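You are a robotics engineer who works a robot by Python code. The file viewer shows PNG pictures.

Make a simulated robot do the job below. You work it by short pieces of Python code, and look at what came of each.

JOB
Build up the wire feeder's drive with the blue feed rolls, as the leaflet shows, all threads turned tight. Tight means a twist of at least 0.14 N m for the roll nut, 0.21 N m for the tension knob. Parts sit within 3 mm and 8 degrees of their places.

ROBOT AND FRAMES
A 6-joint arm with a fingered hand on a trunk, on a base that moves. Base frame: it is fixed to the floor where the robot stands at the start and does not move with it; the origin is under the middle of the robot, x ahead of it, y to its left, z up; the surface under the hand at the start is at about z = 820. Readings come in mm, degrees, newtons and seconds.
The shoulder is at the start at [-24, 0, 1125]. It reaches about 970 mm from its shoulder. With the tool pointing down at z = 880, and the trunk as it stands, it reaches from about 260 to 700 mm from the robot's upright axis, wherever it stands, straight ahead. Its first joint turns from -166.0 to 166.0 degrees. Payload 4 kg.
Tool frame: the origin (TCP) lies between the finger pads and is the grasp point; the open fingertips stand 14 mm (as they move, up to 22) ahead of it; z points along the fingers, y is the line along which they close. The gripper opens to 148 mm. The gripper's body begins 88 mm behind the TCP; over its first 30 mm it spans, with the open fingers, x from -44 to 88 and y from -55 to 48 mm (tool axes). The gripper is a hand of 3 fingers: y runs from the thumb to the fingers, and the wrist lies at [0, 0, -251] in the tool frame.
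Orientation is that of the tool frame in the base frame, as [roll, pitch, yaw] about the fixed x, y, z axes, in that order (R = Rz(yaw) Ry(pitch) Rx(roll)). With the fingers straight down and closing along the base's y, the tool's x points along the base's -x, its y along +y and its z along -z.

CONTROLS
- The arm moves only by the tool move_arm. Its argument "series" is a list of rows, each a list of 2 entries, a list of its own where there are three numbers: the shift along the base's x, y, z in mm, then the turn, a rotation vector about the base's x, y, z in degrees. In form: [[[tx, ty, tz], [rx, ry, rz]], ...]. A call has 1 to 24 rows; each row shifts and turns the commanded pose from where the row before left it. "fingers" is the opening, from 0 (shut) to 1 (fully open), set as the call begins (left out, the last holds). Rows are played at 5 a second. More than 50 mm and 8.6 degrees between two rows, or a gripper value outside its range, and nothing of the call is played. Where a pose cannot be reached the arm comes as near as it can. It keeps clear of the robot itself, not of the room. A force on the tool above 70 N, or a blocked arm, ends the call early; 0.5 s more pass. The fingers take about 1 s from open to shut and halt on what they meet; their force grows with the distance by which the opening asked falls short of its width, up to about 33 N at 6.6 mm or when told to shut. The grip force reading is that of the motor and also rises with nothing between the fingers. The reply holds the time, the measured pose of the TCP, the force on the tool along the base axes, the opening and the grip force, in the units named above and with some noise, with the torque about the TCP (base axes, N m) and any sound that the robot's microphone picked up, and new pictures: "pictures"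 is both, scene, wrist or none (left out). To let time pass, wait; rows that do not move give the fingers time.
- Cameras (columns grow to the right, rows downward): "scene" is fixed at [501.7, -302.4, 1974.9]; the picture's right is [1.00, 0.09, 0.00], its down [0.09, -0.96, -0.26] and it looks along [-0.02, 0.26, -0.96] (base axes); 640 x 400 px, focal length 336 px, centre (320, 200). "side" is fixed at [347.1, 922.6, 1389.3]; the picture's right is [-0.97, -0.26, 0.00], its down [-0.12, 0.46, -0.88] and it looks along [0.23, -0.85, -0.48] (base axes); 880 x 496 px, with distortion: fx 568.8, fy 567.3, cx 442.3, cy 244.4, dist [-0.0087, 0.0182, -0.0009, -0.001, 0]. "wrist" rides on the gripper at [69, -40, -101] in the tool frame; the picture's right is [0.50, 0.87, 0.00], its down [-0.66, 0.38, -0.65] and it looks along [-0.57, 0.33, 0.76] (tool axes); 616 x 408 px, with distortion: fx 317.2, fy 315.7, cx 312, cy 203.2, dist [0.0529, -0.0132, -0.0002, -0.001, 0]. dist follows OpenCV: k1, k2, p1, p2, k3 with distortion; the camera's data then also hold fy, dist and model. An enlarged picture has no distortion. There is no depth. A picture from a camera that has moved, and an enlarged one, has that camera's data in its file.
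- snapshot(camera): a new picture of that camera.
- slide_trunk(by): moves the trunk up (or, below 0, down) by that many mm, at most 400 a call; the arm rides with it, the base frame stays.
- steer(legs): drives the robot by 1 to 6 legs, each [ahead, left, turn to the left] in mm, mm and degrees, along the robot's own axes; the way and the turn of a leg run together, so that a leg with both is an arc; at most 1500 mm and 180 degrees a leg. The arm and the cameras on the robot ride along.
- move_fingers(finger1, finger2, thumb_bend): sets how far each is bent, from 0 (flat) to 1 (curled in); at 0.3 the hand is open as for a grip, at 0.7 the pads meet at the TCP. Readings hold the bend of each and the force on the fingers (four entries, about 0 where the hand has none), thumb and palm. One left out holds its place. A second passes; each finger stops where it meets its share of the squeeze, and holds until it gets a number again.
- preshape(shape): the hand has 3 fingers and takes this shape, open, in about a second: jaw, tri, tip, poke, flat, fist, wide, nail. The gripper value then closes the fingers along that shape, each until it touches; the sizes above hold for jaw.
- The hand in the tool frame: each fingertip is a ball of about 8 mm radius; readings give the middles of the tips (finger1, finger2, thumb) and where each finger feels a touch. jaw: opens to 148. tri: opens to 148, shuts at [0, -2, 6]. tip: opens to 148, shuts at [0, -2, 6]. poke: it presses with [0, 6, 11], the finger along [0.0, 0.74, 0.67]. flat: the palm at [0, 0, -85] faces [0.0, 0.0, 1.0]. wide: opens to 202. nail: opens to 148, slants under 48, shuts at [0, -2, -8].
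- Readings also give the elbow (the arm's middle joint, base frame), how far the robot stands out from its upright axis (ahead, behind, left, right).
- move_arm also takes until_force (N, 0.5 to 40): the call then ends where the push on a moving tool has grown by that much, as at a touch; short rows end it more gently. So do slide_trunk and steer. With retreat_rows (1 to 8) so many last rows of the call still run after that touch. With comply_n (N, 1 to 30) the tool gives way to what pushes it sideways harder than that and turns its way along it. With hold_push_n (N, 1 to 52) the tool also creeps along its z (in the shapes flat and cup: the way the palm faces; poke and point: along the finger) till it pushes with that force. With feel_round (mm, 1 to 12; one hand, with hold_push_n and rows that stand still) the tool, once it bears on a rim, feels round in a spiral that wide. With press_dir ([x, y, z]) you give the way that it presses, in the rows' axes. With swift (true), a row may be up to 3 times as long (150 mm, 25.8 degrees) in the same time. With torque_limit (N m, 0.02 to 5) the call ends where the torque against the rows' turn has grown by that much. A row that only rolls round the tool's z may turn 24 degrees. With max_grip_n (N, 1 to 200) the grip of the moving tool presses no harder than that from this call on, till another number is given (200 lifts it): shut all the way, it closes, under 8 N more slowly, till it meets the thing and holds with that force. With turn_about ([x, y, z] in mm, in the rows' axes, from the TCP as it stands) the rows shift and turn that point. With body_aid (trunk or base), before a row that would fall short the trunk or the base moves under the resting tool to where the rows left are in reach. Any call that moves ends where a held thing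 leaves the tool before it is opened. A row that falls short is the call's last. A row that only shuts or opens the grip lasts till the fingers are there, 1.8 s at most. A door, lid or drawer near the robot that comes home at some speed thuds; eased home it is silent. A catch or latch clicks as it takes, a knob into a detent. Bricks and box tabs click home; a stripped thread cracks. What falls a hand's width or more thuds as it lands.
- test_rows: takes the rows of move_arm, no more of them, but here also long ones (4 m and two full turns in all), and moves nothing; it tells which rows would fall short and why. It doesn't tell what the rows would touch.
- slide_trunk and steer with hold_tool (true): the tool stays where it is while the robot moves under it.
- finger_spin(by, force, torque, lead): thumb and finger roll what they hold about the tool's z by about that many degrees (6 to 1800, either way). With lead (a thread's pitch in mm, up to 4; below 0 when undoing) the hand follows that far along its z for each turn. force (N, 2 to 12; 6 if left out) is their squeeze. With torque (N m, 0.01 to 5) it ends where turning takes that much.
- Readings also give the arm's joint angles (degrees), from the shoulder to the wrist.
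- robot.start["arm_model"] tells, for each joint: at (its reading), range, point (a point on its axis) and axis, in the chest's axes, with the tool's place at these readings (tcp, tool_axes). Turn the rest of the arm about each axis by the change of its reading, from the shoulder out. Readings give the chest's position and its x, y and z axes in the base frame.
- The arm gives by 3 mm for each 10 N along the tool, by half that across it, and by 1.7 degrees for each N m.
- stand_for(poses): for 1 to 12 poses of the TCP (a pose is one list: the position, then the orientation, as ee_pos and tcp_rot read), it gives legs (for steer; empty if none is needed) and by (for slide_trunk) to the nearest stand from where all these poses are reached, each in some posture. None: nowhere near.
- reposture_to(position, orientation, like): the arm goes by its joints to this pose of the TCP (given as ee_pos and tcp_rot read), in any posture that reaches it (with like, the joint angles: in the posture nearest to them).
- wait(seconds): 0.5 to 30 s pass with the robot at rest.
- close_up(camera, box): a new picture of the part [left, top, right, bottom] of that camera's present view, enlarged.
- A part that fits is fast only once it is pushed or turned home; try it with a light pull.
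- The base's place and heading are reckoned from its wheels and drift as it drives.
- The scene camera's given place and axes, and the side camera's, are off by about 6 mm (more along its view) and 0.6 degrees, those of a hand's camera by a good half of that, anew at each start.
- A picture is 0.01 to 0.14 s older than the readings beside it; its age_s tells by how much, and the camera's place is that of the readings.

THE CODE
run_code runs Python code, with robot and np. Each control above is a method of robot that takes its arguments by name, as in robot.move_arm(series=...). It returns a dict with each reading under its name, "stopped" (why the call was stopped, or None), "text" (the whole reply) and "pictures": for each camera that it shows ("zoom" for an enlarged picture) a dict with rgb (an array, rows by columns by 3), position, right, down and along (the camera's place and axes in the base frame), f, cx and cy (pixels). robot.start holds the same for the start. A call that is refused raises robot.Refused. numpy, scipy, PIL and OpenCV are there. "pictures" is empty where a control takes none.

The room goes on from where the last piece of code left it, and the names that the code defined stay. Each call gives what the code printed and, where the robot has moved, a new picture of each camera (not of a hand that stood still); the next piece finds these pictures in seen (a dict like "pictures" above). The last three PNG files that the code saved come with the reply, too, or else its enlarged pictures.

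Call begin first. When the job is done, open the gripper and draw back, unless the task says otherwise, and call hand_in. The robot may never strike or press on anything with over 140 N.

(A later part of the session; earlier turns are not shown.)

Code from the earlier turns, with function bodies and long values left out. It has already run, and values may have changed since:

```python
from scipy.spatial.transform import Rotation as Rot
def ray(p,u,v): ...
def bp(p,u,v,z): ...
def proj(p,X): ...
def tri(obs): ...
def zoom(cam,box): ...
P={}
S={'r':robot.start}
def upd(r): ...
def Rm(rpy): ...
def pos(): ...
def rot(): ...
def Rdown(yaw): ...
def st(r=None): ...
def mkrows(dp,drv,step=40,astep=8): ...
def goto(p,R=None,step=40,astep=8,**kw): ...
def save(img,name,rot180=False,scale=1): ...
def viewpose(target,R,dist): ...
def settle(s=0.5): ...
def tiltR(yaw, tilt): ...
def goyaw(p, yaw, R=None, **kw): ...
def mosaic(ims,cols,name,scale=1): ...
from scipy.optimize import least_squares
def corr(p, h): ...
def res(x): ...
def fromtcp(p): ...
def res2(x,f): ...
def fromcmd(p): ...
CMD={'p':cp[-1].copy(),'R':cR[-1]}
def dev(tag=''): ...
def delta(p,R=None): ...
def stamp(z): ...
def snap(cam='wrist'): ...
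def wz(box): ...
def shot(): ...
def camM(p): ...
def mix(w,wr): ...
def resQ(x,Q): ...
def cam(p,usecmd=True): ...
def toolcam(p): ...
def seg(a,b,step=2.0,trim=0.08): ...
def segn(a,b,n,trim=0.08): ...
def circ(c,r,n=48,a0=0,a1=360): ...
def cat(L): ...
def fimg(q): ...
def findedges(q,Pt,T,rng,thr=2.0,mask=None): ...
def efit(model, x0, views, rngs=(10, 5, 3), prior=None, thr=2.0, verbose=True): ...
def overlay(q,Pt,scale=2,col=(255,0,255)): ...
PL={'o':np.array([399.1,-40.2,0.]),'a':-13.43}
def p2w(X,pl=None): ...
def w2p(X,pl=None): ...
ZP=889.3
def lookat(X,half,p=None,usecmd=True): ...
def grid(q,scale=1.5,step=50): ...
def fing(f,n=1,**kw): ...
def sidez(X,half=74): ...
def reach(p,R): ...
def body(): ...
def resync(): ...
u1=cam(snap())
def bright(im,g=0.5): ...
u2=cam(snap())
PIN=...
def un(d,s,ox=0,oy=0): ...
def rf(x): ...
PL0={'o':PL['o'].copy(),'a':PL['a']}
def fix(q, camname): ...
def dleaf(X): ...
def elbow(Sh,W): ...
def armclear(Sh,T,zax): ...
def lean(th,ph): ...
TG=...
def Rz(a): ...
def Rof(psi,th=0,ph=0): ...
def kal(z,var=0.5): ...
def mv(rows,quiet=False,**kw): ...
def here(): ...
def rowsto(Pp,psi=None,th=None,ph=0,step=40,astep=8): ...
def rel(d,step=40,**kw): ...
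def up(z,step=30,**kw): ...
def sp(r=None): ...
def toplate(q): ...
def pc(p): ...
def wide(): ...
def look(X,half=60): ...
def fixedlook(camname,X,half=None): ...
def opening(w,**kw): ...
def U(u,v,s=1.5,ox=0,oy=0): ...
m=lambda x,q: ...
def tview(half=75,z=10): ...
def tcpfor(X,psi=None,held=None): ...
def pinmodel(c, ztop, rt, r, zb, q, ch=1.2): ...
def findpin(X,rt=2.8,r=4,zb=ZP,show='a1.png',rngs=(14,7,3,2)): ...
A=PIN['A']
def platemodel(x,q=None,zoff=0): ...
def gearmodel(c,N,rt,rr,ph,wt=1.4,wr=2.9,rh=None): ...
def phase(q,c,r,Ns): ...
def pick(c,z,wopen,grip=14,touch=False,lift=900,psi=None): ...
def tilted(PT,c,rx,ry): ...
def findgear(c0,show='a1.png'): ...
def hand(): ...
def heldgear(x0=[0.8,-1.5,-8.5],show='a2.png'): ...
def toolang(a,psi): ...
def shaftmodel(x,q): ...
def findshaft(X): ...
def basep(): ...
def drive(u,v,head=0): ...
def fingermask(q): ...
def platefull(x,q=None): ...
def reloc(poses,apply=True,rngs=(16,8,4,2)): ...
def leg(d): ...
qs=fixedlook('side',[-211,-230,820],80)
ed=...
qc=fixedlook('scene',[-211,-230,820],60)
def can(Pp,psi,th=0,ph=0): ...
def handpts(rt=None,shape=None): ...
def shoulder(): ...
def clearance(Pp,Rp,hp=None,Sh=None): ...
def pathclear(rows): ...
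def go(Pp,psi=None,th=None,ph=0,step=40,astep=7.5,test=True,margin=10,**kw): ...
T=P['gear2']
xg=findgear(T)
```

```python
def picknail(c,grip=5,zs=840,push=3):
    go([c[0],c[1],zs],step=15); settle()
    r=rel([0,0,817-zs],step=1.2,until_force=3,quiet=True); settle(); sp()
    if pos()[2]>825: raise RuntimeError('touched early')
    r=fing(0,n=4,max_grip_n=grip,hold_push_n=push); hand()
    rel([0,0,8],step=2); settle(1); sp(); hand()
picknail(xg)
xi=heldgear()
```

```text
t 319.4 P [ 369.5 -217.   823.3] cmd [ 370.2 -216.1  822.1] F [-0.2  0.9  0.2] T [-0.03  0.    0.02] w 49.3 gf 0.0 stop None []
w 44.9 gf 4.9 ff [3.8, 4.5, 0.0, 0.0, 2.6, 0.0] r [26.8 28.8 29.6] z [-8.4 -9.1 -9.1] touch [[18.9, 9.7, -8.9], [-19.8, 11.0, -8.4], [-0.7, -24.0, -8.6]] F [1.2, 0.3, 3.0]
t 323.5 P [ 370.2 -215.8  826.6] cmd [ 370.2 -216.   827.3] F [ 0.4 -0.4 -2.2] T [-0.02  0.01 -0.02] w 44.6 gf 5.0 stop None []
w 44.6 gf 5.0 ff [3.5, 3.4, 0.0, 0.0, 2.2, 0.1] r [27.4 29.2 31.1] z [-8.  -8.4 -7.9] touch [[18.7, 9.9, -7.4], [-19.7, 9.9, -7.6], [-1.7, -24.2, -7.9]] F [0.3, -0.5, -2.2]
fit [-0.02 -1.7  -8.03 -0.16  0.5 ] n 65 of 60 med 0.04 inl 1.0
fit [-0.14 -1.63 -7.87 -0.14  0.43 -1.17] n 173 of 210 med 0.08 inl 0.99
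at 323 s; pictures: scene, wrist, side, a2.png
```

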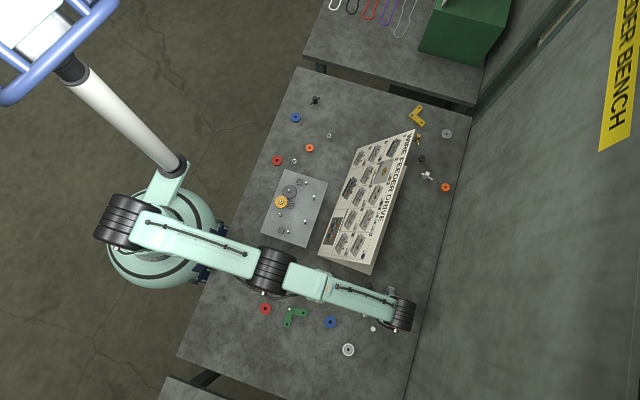

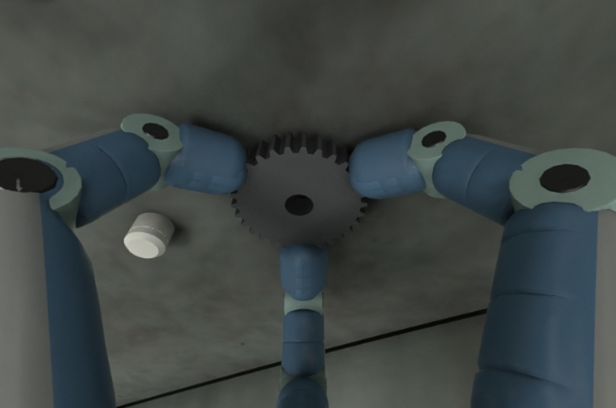

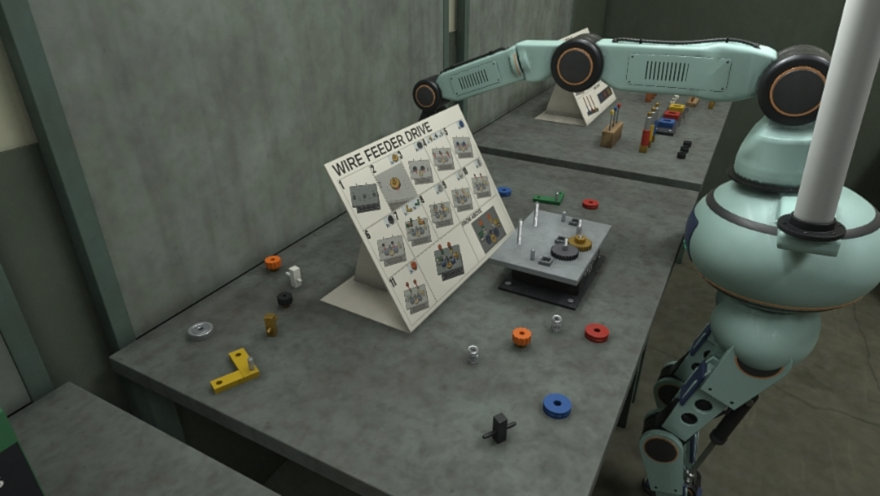

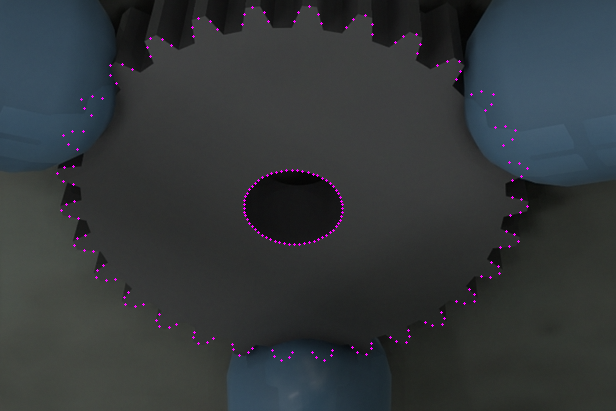

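```python
HELD=xi[:3]; RR=PIN['RR']
go([365,-218,865],step=10); go([150,-240,900],step=25); go([0,-220,985],step=25)
go(tcpfor([RR[0],RR[1],985],48.5),psi=48.5,step=25); settle(); hand()
q=look([A[0],A[1],898],70)
xB=efit(lambda x,q:cat([circ([x[0],x[1],908.4],9.6),circ([x[0],x[1],908.4],4.97)]),A[:2],[q],rngs=(14,8,4,2))
NB,phB,_=phase(q,[xB[0],xB[1],898.4],21.4,[27])
xb=efit(lambda x,q:gearmodel([x[0],x[1],898.4],27,22.64,20.24,x[2]),[xB[0],xB[1],phB],[q],rngs=(4,3,2),thr=1)
xi=heldgear(xi[:3],None); HELD=xi[:3]
off=((xb[2]+71.5)/(360/27)+0.5)%1-0.5; want=(108.5+(-off+0.5)*12)%12; print(off,want)
psi=48.5; psi+=(want-toolang(xi[5],psi)+6)%12-6; print(psi)
go(tcpfor([RR[0],RR[1],985],psi),psi=psi); settle()
ps=findshaft(RR)
```

```text
w 44.4 gf 4.9 ff [2.5, 3.8, 0.0, 0.0, 2.7, 0.0] r [27.4 28.3 31.1] z [-7.5 -7.8 -7.9] touch [[17.9, 9.8, -7.5], [-20.5, 10.4, -7.5], [-1.6, -25.7, -8.0]] F [0.5, 0.8, -0.3]
fit [-58.79   0.33] n 50 of 96 med 0.11 inl 1.0
fit [-58.81   0.29   4.62] n 79 of 135 med 0.21 inl 0.97
fit [-0.38 -1.88 -7.47 -0.42  1.04] n 65 of 60 med 0.04 inl 1.0
fit [-0.47 -1.84 -7.36 -0.29  1.36 -0.38] n 171 of 210 med 0.12 inl 0.98
-0.29072604116288225 9.98871249395458
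51.608474121610016
fit [-44.02 -42.74] n 78 of 80 med 0.17 inl 0.87
off [0.28 0.36]
at 333 s; pictures: scene, wrist, side, a1.png
```

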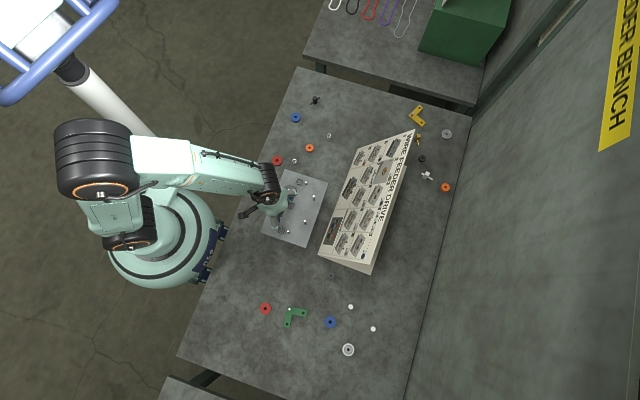

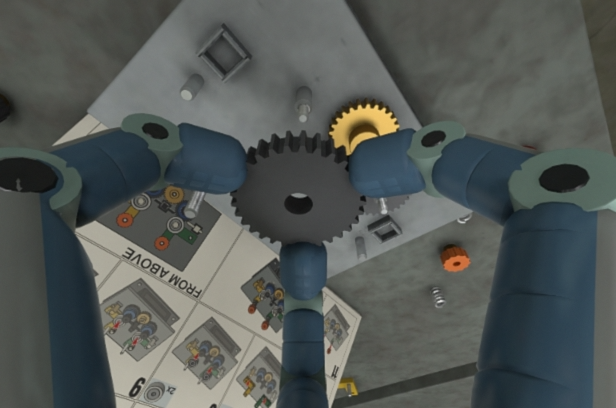

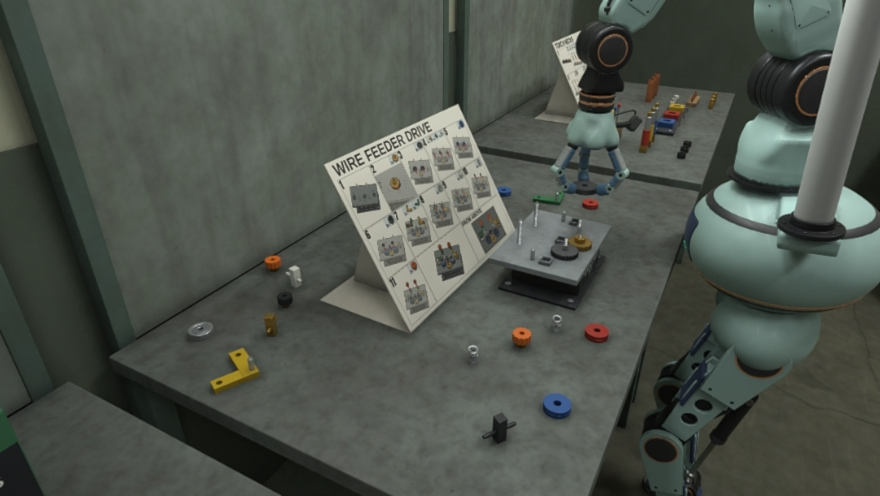

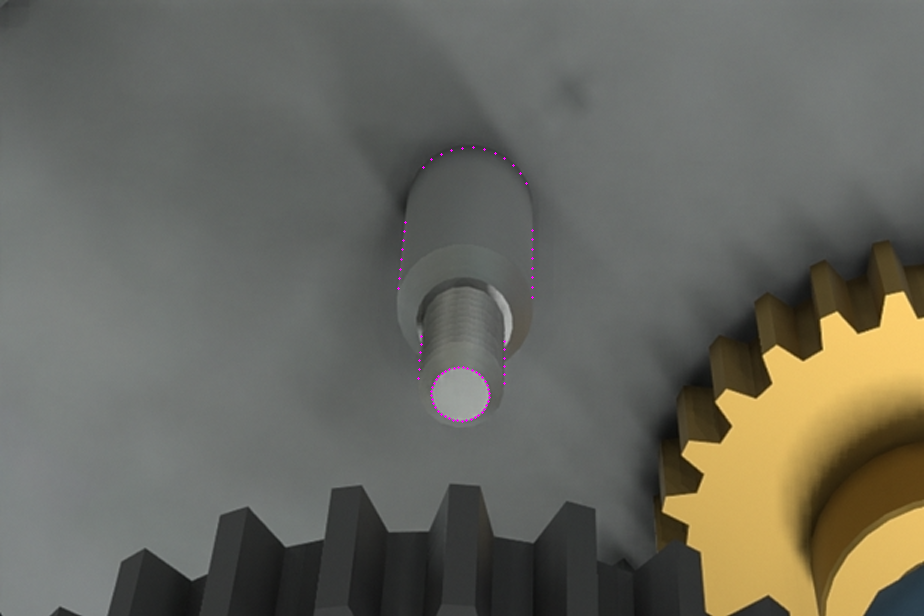

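```python
def centre_on_thread(hole,ztop=921.5,rt=2.0,show='a1.png'):
    zt=CMD['p'][2]-ztop; t=tview(52,z=zt)
    xs=efit(lambda x,q:circ([x[0],x[1],zt],rt),hole[:2],[t],rngs=(20,10,4,2),thr=0.8)
    if show: save(overlay(t,circ([xs[0],xs[1],zt],rt)[0],1),show)
    d=(Rz(-PL['a'])*CMD['R']).apply([xs[0]-hole[0],xs[1]-hole[1],0]); print('shaft-hole',d); return d*[1,1,0]
go(tcpfor([ps[0],ps[1],928]),step=15); settle()
r=rel([0,0,-17],step=2,until_force=2.5); settle(); sp()
if not r['stopped']:
    d=centre_on_thread(HELD)
    if np.linalg.norm(d)<2:
        rel(d*0.8)
        r=rel([0,0,897.8-CMD['p'][2]],step=1.2,until_force=2.5); settle(); sp(); hand()
```

```text
t 337.9 P [-45.2 -41.9 909.7] cmd [-45.3 -41.4 910.8] F [-0.1 -0.3 -1.9] T [ 0.01 -0.01 -0.01] w 44.3 gf 5.0 stop None []
fit [-1.05 -1.53] n 47 of 48 med 0.16 inl 1.0
shaft-hole [0.43 0.5  0.  ]
STOPPED stopped in row 2: the force on the tool changed by as much as was asked; the commanded pose now lies on the row's line, as far along as the tool got []
t 340.0 P [-44.2 -43.  912.8] cmd [-44.9 -41.  912.7] F [-2.1 -2.3  0.1] T [-0.02  0.01 -0.04] w 35.3 gf 5.0 stop None []
w 35.3 gf 5.0 ff [3.8, 0.0, 0.0, 0.0, 4.2, 0.0] r [25.4 20.7 29.4] z [ -8.8 -10.5  -7.2] touch [[16.5, 10.0, -4.5], None, [-2.8, -24.0, -2.7]] F [-2.6, -1.8, 0.1]
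at 340 s; pictures: scene, wrist, side, a1.png
```

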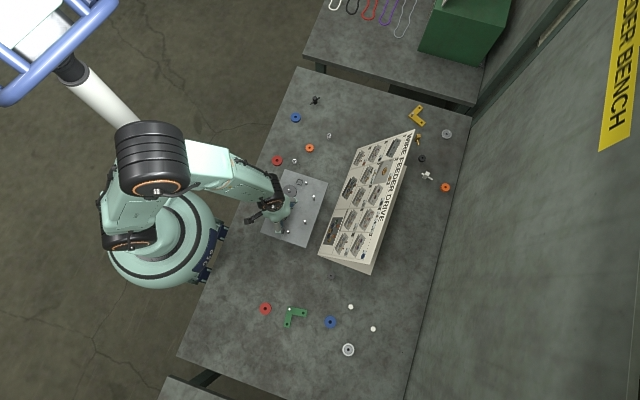

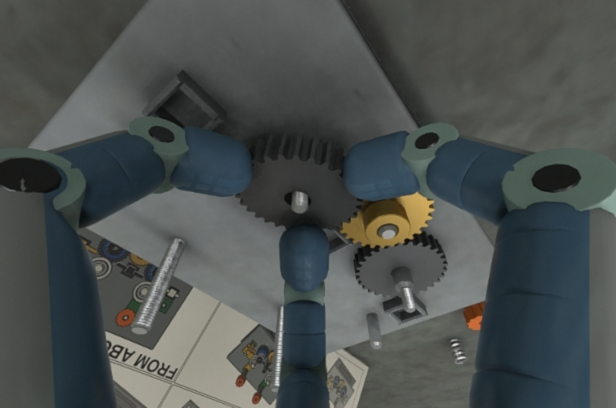

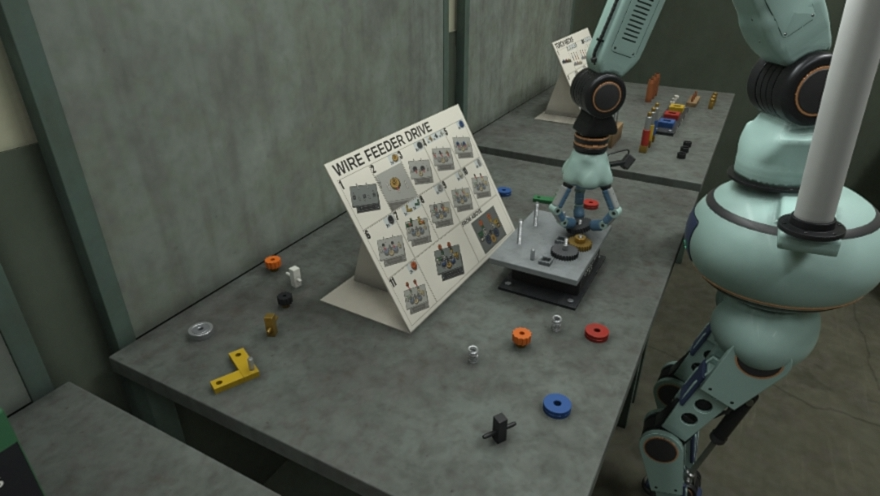

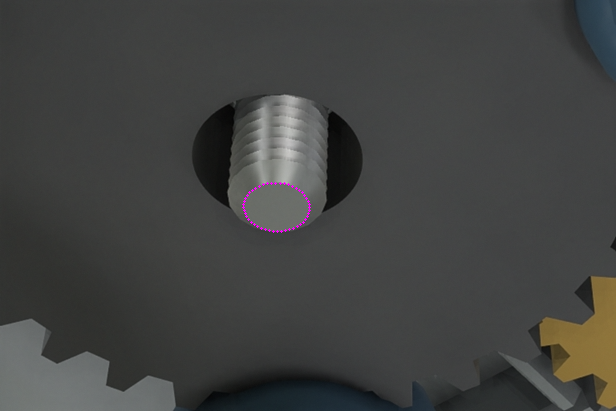

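```python
opening(49.5); settle(); sp(); hand(); up(960,step=15); settle()
q=look([-50,-25,898],100); save(q['rgb'],'a2.png',scale=1.5)
qs=fixedlook('side',[-44,-10,905])
save(overlay(qs,cat([circ([RR[0],RR[1],ZP+9],24.9,90)])[0],1.5),'a1.png')
```

```text
t 341.7 P [-45.4 -41.6 912.6] cmd [-44.9 -41.  912.7] F [-0.1 -0.1 -1.3] T [-0.03  0.02 -0.03] w 49.7 gf 0.1 stop None []
w 49.7 gf 0.1 ff [0.0, 0.0, 0.0, 0.1, 0.1, 0.0] r [33.2 32.  33.1] z [-6.6 -6.7 -6.9] touch None F [-0.1, -0.1, -1.3]
at 343 s; pictures: scene, wrist, side, a2.png, a1.png
```

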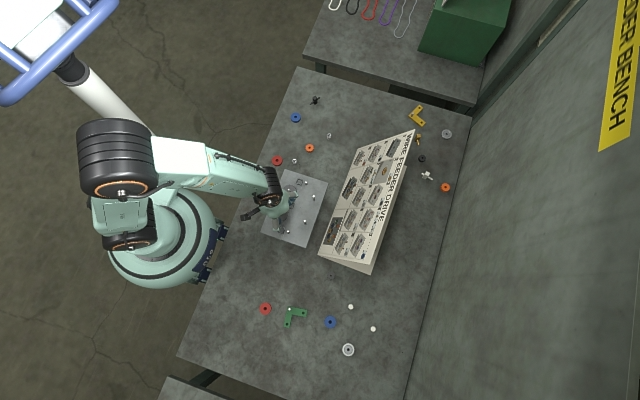

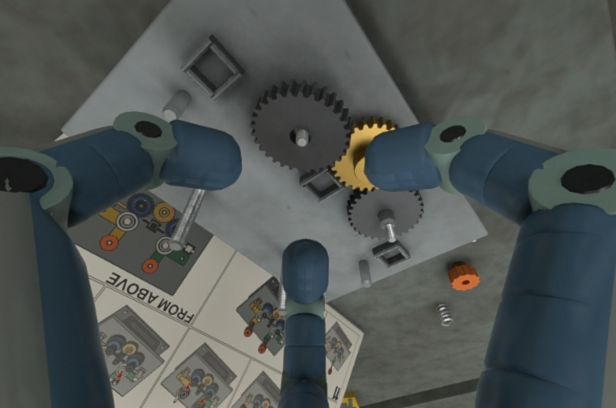

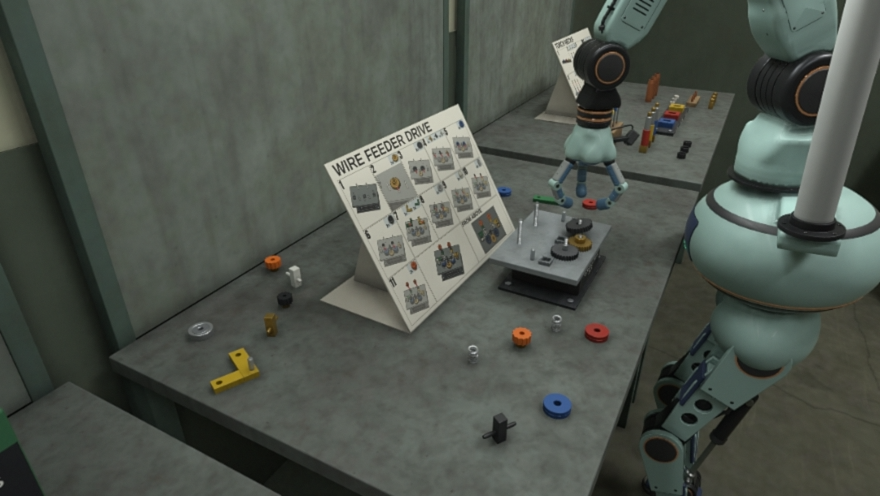

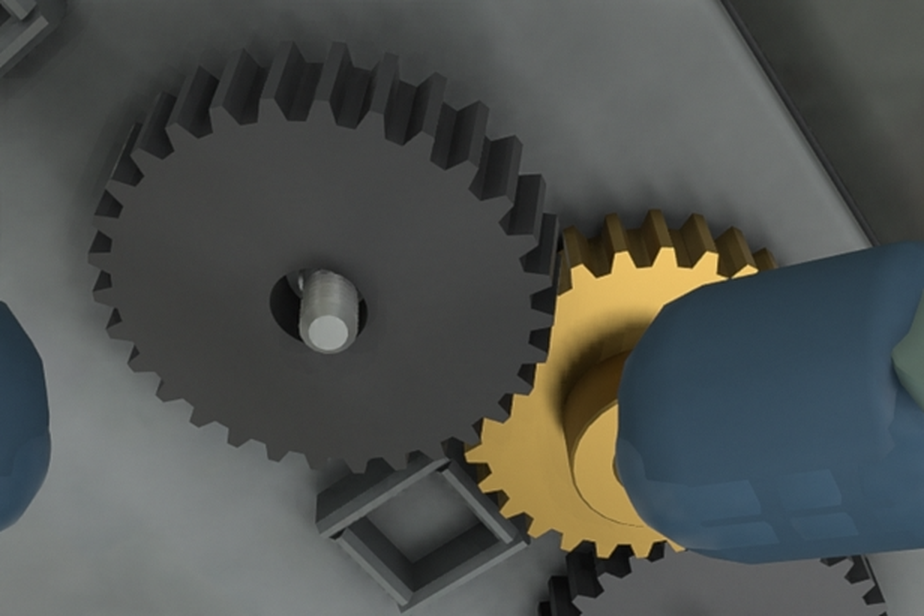

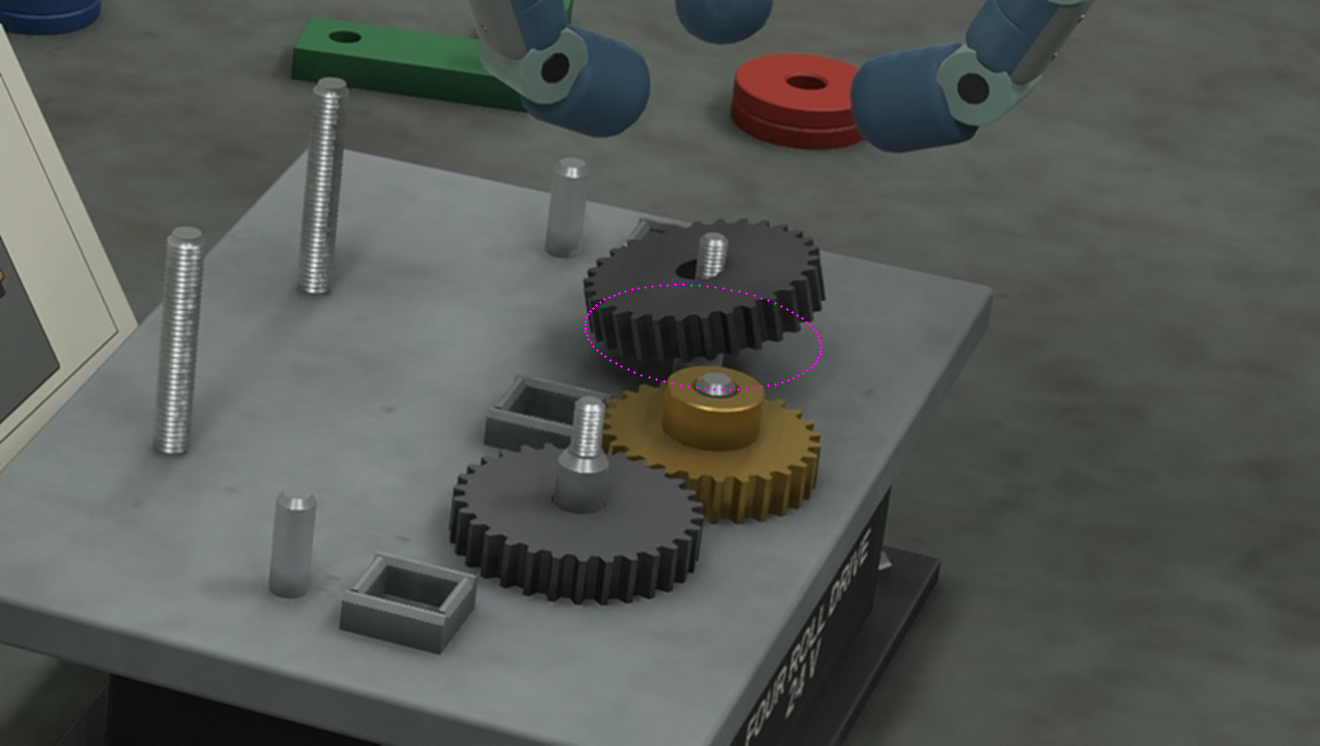

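```python
c0=bp(q,*U(319,308),913)
mm=lambda x,q:tilted(gearmodel([0,0,0],30,24.87,22.47,x[5],rh=5.26),x[:3],x[3],x[4])
pts_=[(88,258),(556,290),(336,97),(372,474),(160,398),(490,170),(135,153),(510,420)]
def fr(x):
    Pt=tilted(circ([0,0,0],24.9,720),x[:3],x[3],x[4])[0]; uv=proj(q,Pt)
    o=[np.min(np.linalg.norm(uv-U(*p),axis=1)) for p in pts_]
    return np.r_[o,3*(proj(q,x[:3])[0]-U(319,308)),proj(qs,x[:3])[0]-U(701,270)]
s=least_squares(fr,[*c0,0,15]); print(s.x,s.fun)
nrm=Rot.from_rotvec([s.x[3],s.x[4],0],degrees=True).apply([0,0,1]); hi=np.degrees(np.arctan2(-nrm[1],-nrm[0])); print('high side',hi,'tilt',np.degrees(np.arccos(nrm[2])))
```

```text
[-42.9  -41.95 914.45  -2.47  12.11] [ 0.95  1.78  0.82  0.58  1.9   1.51  0.82  1.38  1.29 -0.63  1.18 -0.66]
high side -168.4673084773707 tilt 12.357982441040416
at 343 s; pictures: none, as the robot has not moved
```

```python
up(975); upd(robot.preshape(shape='tip')); opening(22); go([ps[0],ps[1],940],psi=71.5,step=15); settle()
r=rel([0,0,-13],step=0.8,until_force=3); settle(); sp(); hand()
save(fixedlook('side',[-44,-10,905])['rgb'],'a1.png')
```

```text
t 353.9 P [-43.9 -43.  925.2] cmd [-44.1 -42.9 926.5] F [ 0.6  1.1 -0.6] T [0.03 0.01 0.  ] w 21.9 gf 0.0 stop None []
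w 21.9 gf 0.0 ff [0.0, 0.0, 0.1, 0.1, 0.0, 0.1] r [18.4 19.8 18.7] z [6.1 5.5 6. ] touch None F [0.8, 0.9, -0.6]
at 354 s; pictures: scene, wrist, side, a1.png
```

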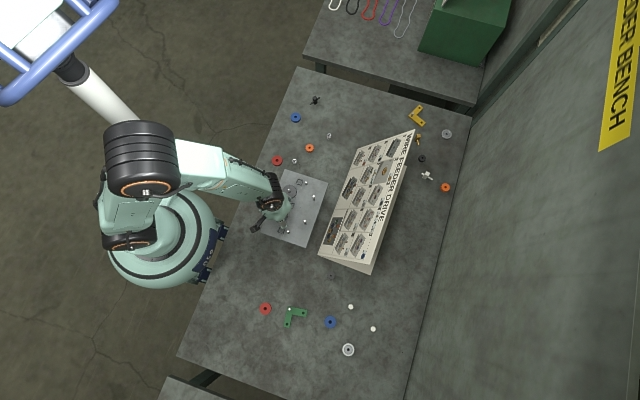

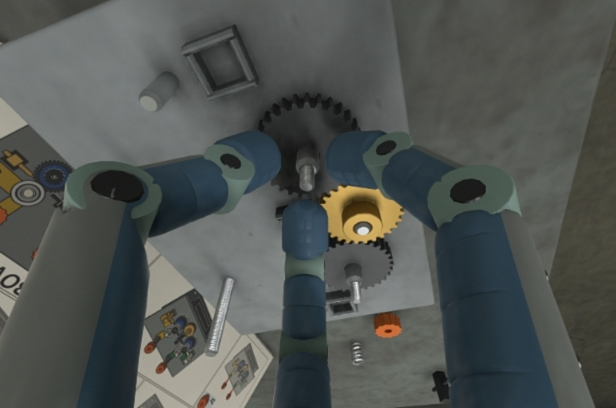

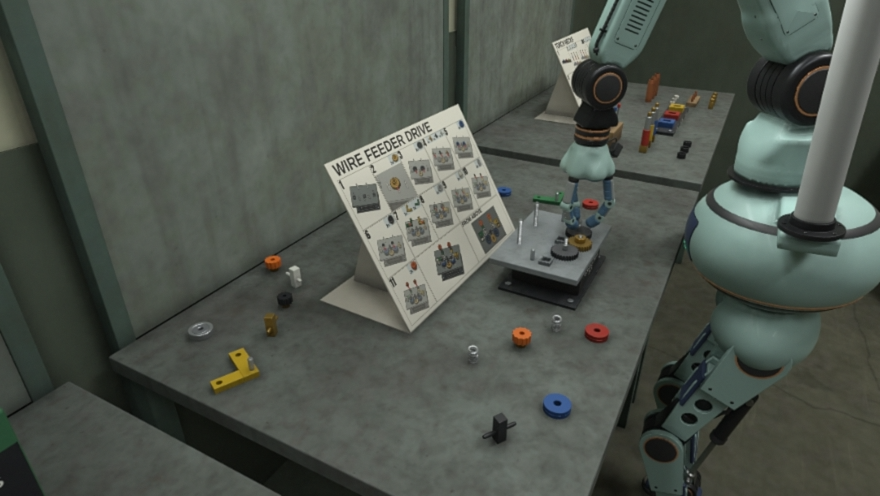

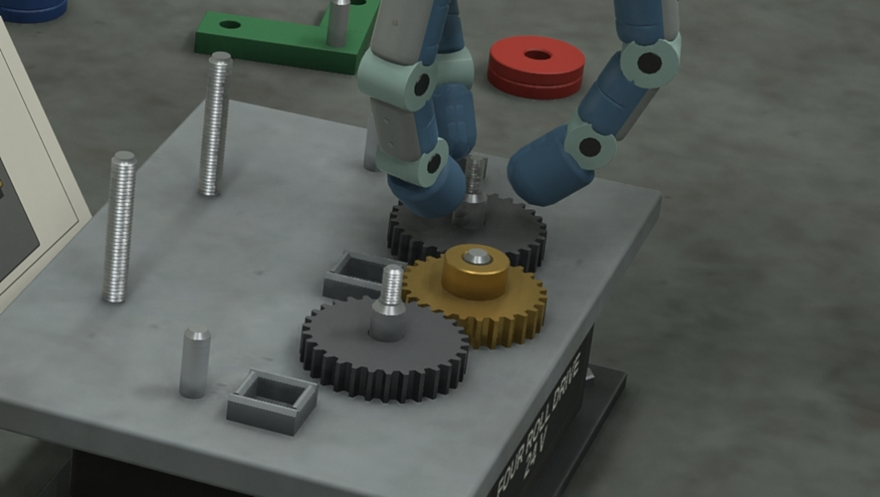

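```python
up(965,step=15); opening(90); go([-50,-10,975],psi=0); settle()
q=look([-48,0,898],150); save(q['rgb'],'a2.png',scale=2)
qs=fixedlook('side',[-44,-10,905])
save(overlay(qs,cat([circ([RR[0],RR[1],ZP+9],24.9,90)])[0],1.2),'a1.png')
opening(50); go([0,-260,980]); go([255,-270,885]); settle()
qa=look(P['cap1']-[0,0,7]); qb=look(P['cap2']-[0,0,7]); qn=look(P['nut1']-[0,0,7])
go([310,-290,885],psi=-70); settle()
qa2=look(P['cap1']-[0,0,7]); qb2=look(P['cap2']-[0,0,7]); qr=look(P['bearing1']-[0,0,4])
mosaic([k['rgb'] for k in (qa,qb,qn,qa2,qb2,qr)],3,'m.png')
```

```text
at 367 s; pictures: scene, wrist, side, a2.png, a1.png, m.png
```

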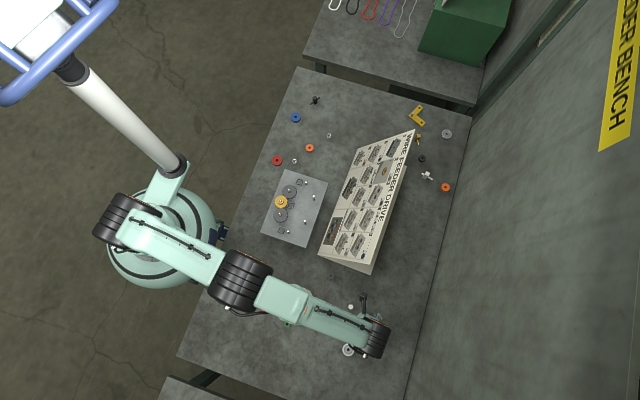

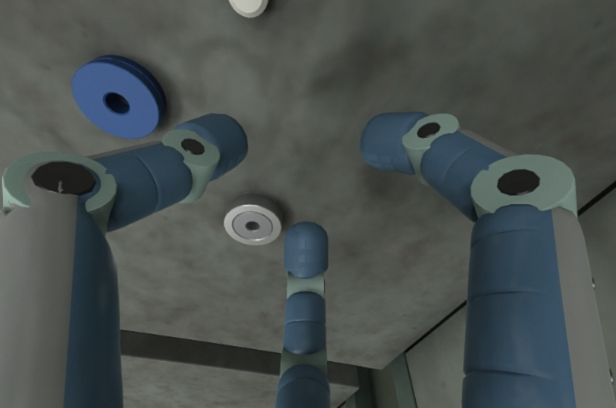

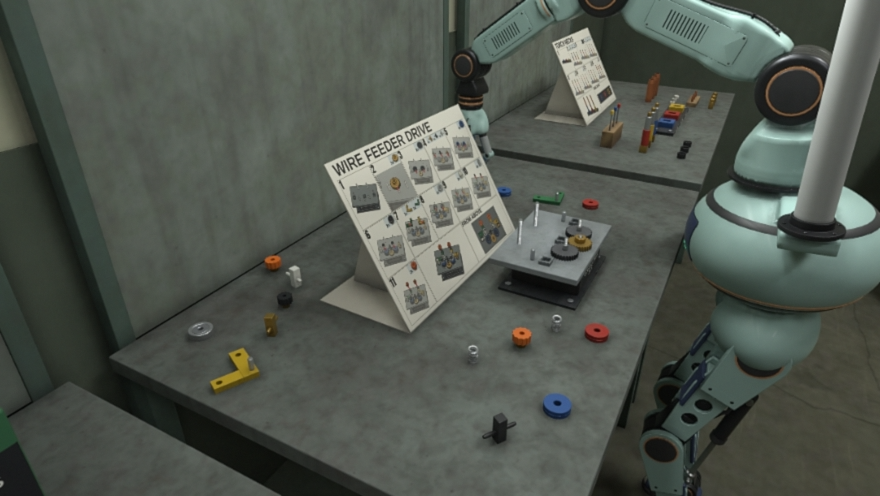

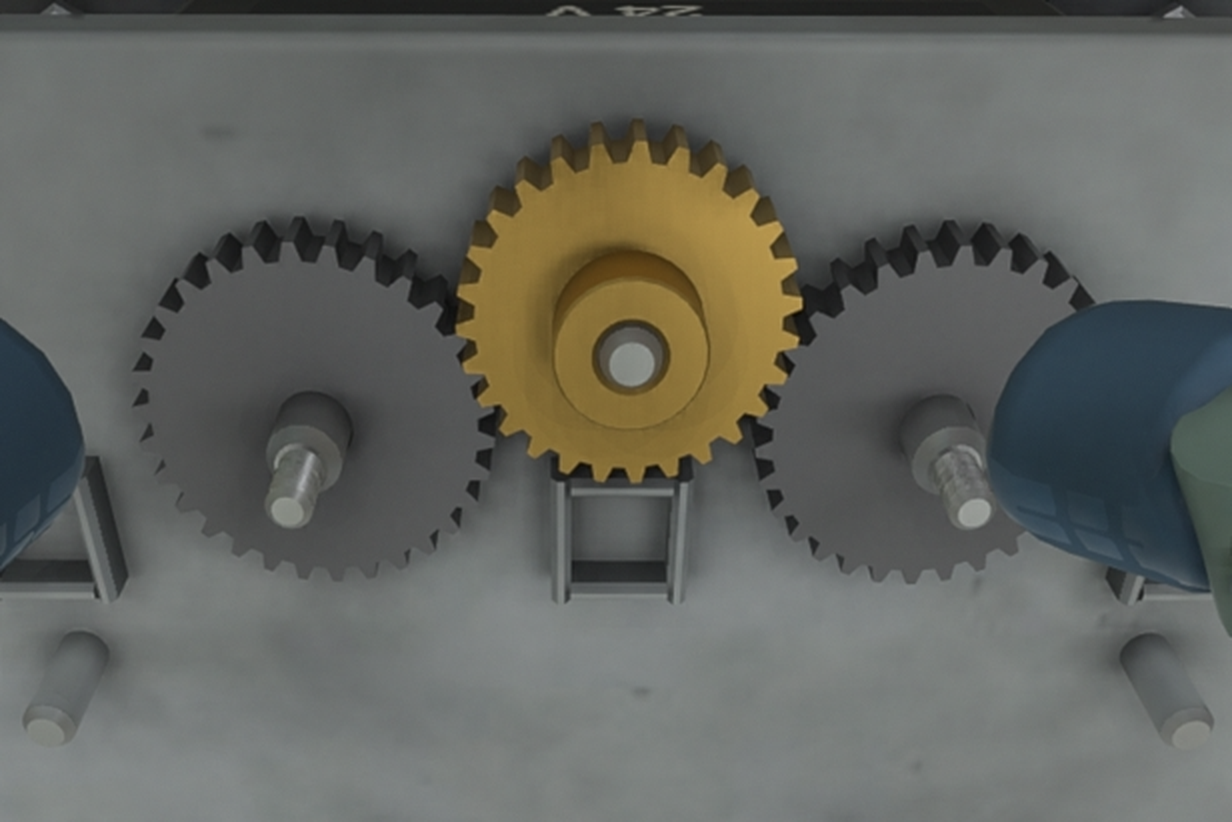

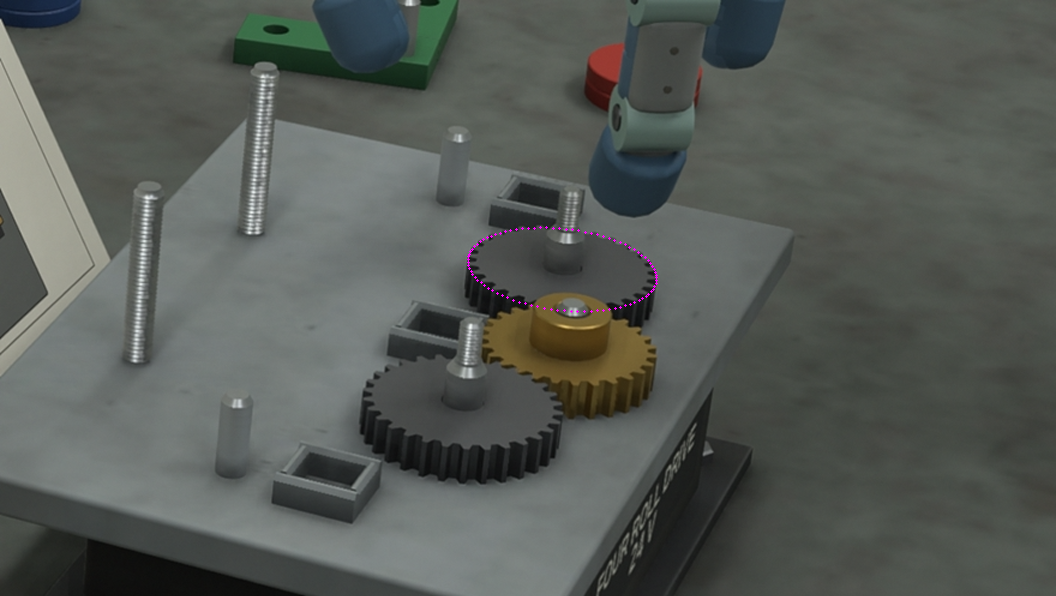

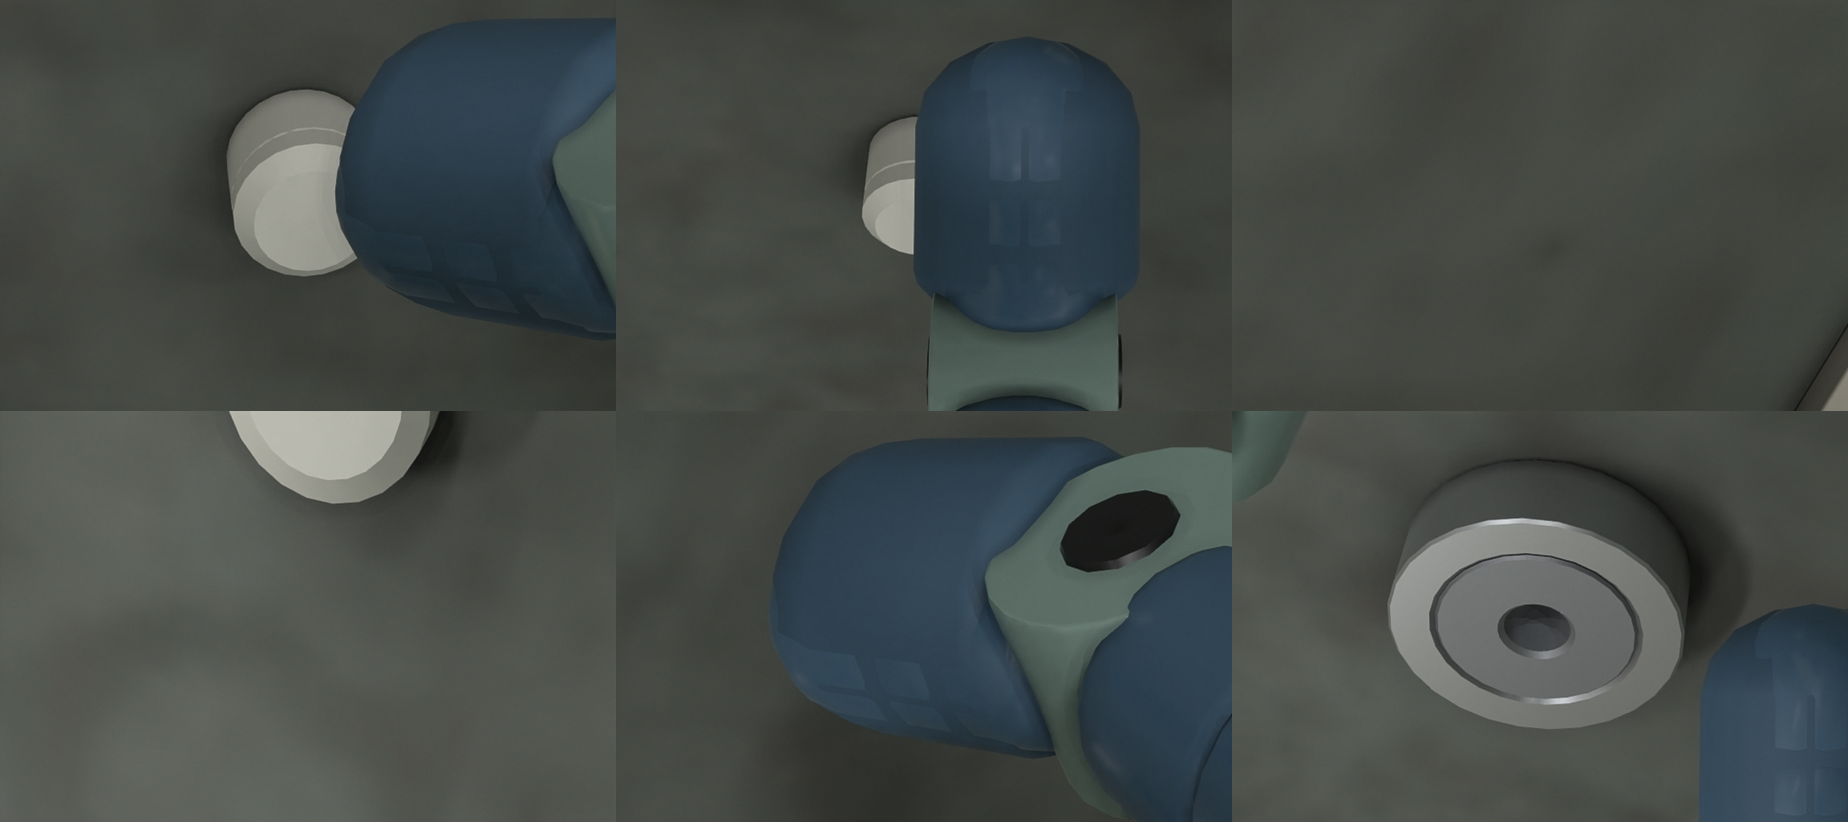

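```python
go([150,-270,950],psi=0); go([-20,-232,1040]); 
r=drive(-400,-232); r=drive(-400,430); sp()
opening(148); x=reloc([([-70,60,1020],-45),([-60,0,1020],0)],rngs=(24,14,8,4,2)); print(basep())
```

```text
[[-66.90365779017452, 0.07390006888175013, 0]]
stop None dt 1.3000000000000114
now [-399.97 -227.15] -0.21461706453218454
base [-40.9, -168.0, -13.5] chest [ -76.6 -163.2 1171.4] pitch 3.8 torso [ -88.2  -160.43  898.08] shoulder [ -47.48 -170.13 1169.44] out [384.0, 260.0, 350.0, 260.0] travel [-317.0, -1.0] elbow [26.7, -185.8, 1538.2] [0.2, 2.0, 0.0, 136.1, 0.0, 38.1, -60.0]
[[-2.486631312862164, 657.1500682452158, 0]]
stop stopped in leg 1: the robot was blocked (the scanner: something stands in the base's way); the commanded pose is now the measured one dt 10.0
now [-403.61  395.27] -0.3146170645321842
base [98.6, 438.6, -13.6] chest [  63.2  445.7 1171.6] pitch 3.8 torso [ 51.6  448.49 898.28] shoulder [  92.31  438.73 1169.63] out [384.0, 260.0, 350.0, 260.0] travel [-318.0, -1.0] elbow [162.8, 421.0, 1538.1] [0.2, 2.0, 0.0, 136.1, 0.0, 38.1, -60.0]
t 384.3 P [ -89.9  391.9 1039.9] cmd [ -89.9  391.9 1039.9] F [-0.3 -0.9 -0.1] T [-0.01 -0.01 -0.01] w 48.8 gf 0.1 stop None []
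fit [-3.06 -8.21 -0.06] n 345 of 480 med 0.38 inl 0.82
(array([-400.97,  403.06]), np.float64(-0.2548261743971185))
at 392 s; pictures: scene, wrist, side, m.png
```

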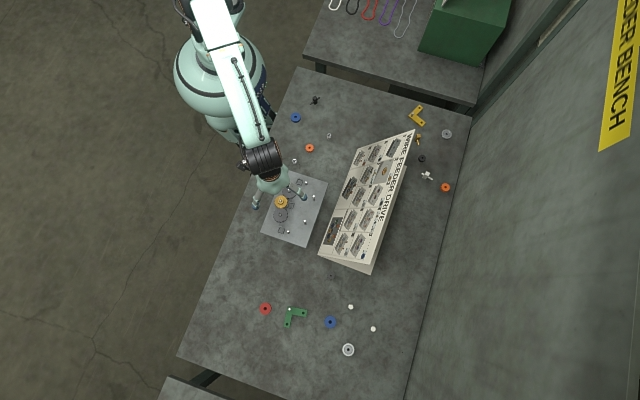

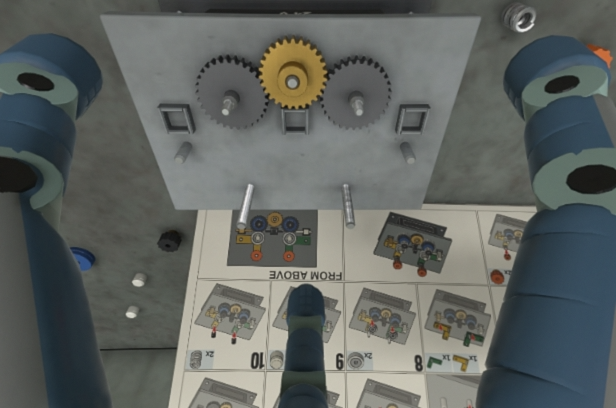

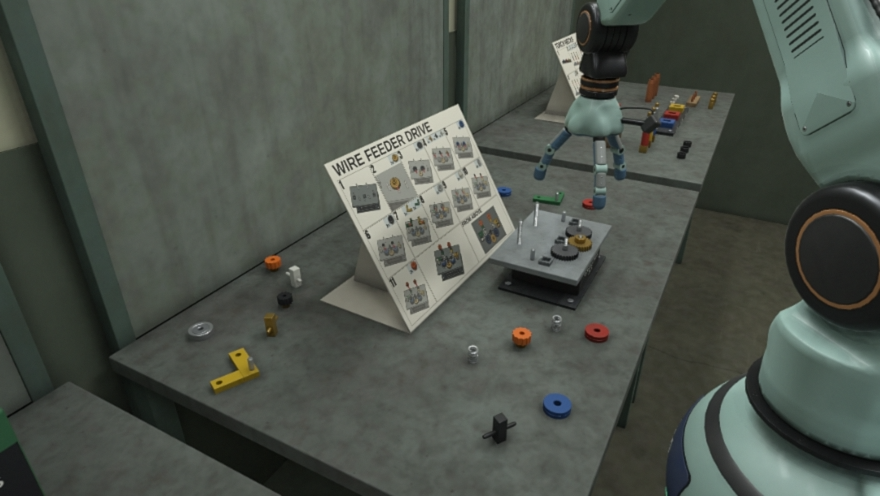

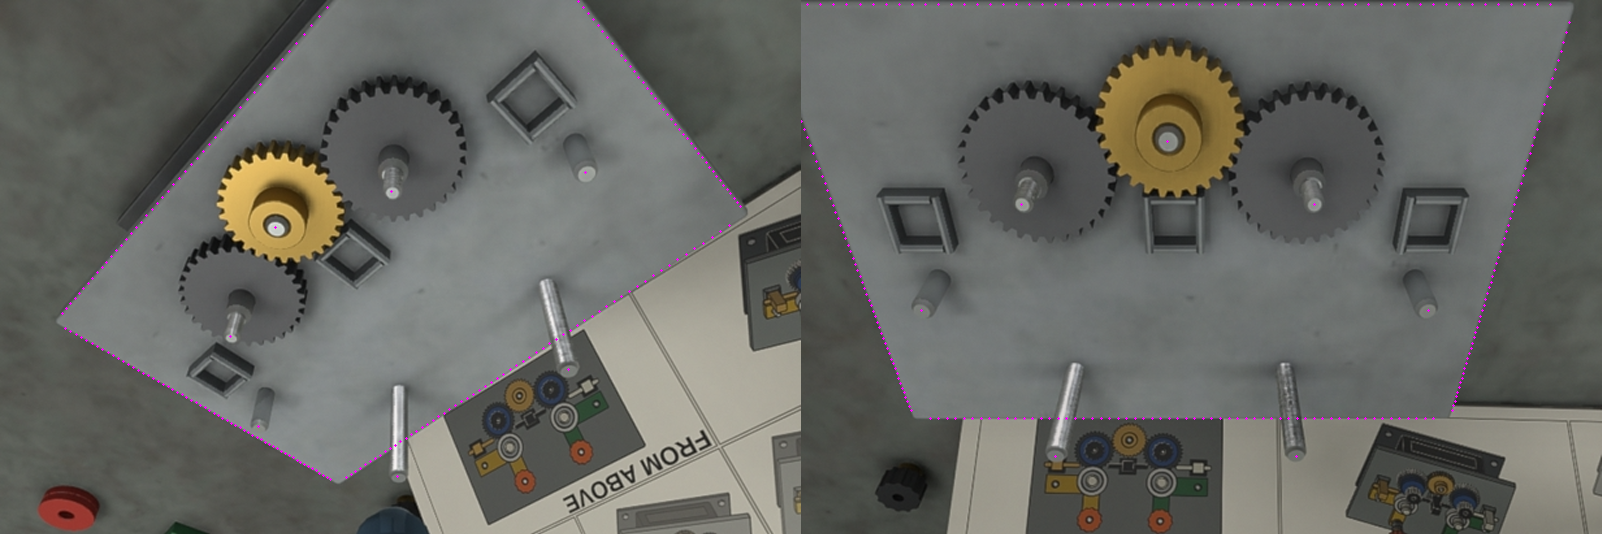

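```python
# leg edge from the two earlier pictures under the bench
def pl0(q):
    q=dict(q); q['position']=w2p(q['position'],PL0); Ri=Rz(-PL0['a'])
    for k in('right','down','along'): q[k]=Ri.apply(q[k])
    return q
u1p=pl0(u1); print(u1p['position'])
for (a,b) in [(70,680),(155,816),(230,816),(245,700)]:
    u,v=616-a/2,408-b/2; o,d=ray(u1p,u,v)
    print((a,b),[(o+d*(uu-o[0])/d[0]).round(0) for uu in (-180,-140,0)])
u2p=pl0(u2); print([bp(u2p,a/2,b/2,0).round(0) for a,b in [(720,240),(738,240)]],[bp(u2p,a/2,b/2,730).round(0) for a,b in [(750,640),(772,635)]])
def search(T,stands,shape='tip',rt=20,minc=10,psis=range(-150,91,30),ths=range(0,64,2),phs=range(60,200,10),dmax=718):
    hp=handpts(rt,shape); T=np.array(T,float)
    for th in ths:
        c=[]
        for b in stands:
            Sh=np.array([b[0]-5.6,b[1],1170.])
            for ph in (phs if th else [0]):
                d=np.linalg.norm(T-251*lean(th,ph)-Sh)
                if d>dmax or armclear(Sh,T,lean(th,ph))[0]<-25: continue
                for psi in psis:
                    cl=clearance(T,Rz(-PL['a'])*Rof(psi,th,ph),hp,Sh)
                    if cl[0]>minc: c.append((cl[0],cl[1],round(d),b,ph,psi))
        if c: return th,sorted(c)[::-1][:3]
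stands=[(-332,300),(-350,325),(-375,365),(-400,400)]
for n in ['brass','nut2','white','bear2','knob2']:
    for b in stands: 
        r_=search(TG[n],[b]); print(n,b,r_ and (r_[0],r_[1][0]))
```

```text
[-464.8   395.47  774.81]
(70, 680) [array([-180.,  507.,  556.]), array([-140.,  523.,  525.]), array([  0., 578., 418.])]
(155, 816) [array([-180.,  499.,  463.]), array([-140.,  514.,  419.]), array([  0., 565., 266.])]
(230, 816) [array([-180.,  472.,  443.]), array([-140.,  482.,  397.]), array([  0., 520., 234.])]
(245, 700) [array([-180.,  451.,  514.]), array([-140.,  459.,  478.]), array([  0., 487., 350.])]
[array([-160., -531.,    0.]), array([-125., -529.,    0.])] [array([-111., -714.,  730.]), array([-103., -601.,  730.])]
brass (-332, 300) (0, (np.float64(63.6), 'hand', 672, (-332, 300), 0, 90))
brass (-350, 325) (0, (np.float64(63.6), 'hand', 686, (-350, 325), 0, 90))
brass (-375, 365) (0, (np.float64(63.6), 'hand', 707, (-375, 365), 0, 90))
brass (-400, 400) (4, (np.float64(69.5), 'hand', 718, (-400, 400), 140, 90))
nut2 (-332, 300) (4, (np.float64(12.2), 'fore', 701, (-332, 300), 100, 90))
nut2 (-350, 325) (6, (np.float64(16.3), 'fore', 716, (-350, 325), 100, 90))
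nut2 (-375, 365) (8, (np.float64(10.3), 'fore', 715, (-375, 365), 150, 90))
nut2 (-400, 400) (16, (np.float64(17.2), 'hand', 712, (-400, 400), 150, 90))
white (-332, 300) (18, (np.float64(10.5), 'fore', 705, (-332, 300), 110, 90))
white (-350, 325) (22, (np.float64(17.6), 'fore', 717, (-350, 325), 110, 90))
white (-375, 365) (26, (np.float64(14.4), 'fore', 703, (-375, 365), 130, 90))
white (-400, 400) (32, (np.float64(26.7), 'hand', 716, (-400, 400), 130, 90))
bear2 (-332, 300) (16, (np.float64(60.7), 'wall', 717, (-332, 300), 180, 60))
bear2 (-350, 325) (20, (np.float64(61.6), 'wall', 714, (-350, 325), 180, 60))
bear2 (-375, 365) (24, (np.float64(61.4), 'wall', 716, (-375, 365), 180, 60))
bear2 (-400, 400) (30, (np.float64(61.3), 'wall', 716, (-400, 400), 180, 60))
knob2 (-332, 300) (38, (np.float64(13.7), 'fore', 718, (-332, 300), 130, 60))
knob2 (-350, 325) (44, (np.float64(13.0), 'fore', 703, (-350, 325), 140, 90))
knob2 (-375, 365) (50, (np.float64(17.5), 'wall', 717, (-375, 365), 140, 60))
knob2 (-400, 400) (56, (np.float64(11.6), 'fore', 716, (-400, 400), 150, 90))
at 392 s; pictures: none, as the robot has not moved
```

```python
T=P['guide_black']; opening(70)
go([-70,250,1000],psi=20); go([T[0],T[1],915],psi=20); settle(); q1=look([T[0],T[1],840],70)
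go([T[0],T[1],905],psi=-70); settle(); q2=look([T[0],T[1],840],70)
mosaic([bright(q1['rgb'],.7),bright(q2['rgb'],.7)],2,'m.png',1.5)
```

```text
at 402 s; pictures: scene, wrist, side, m.png
```

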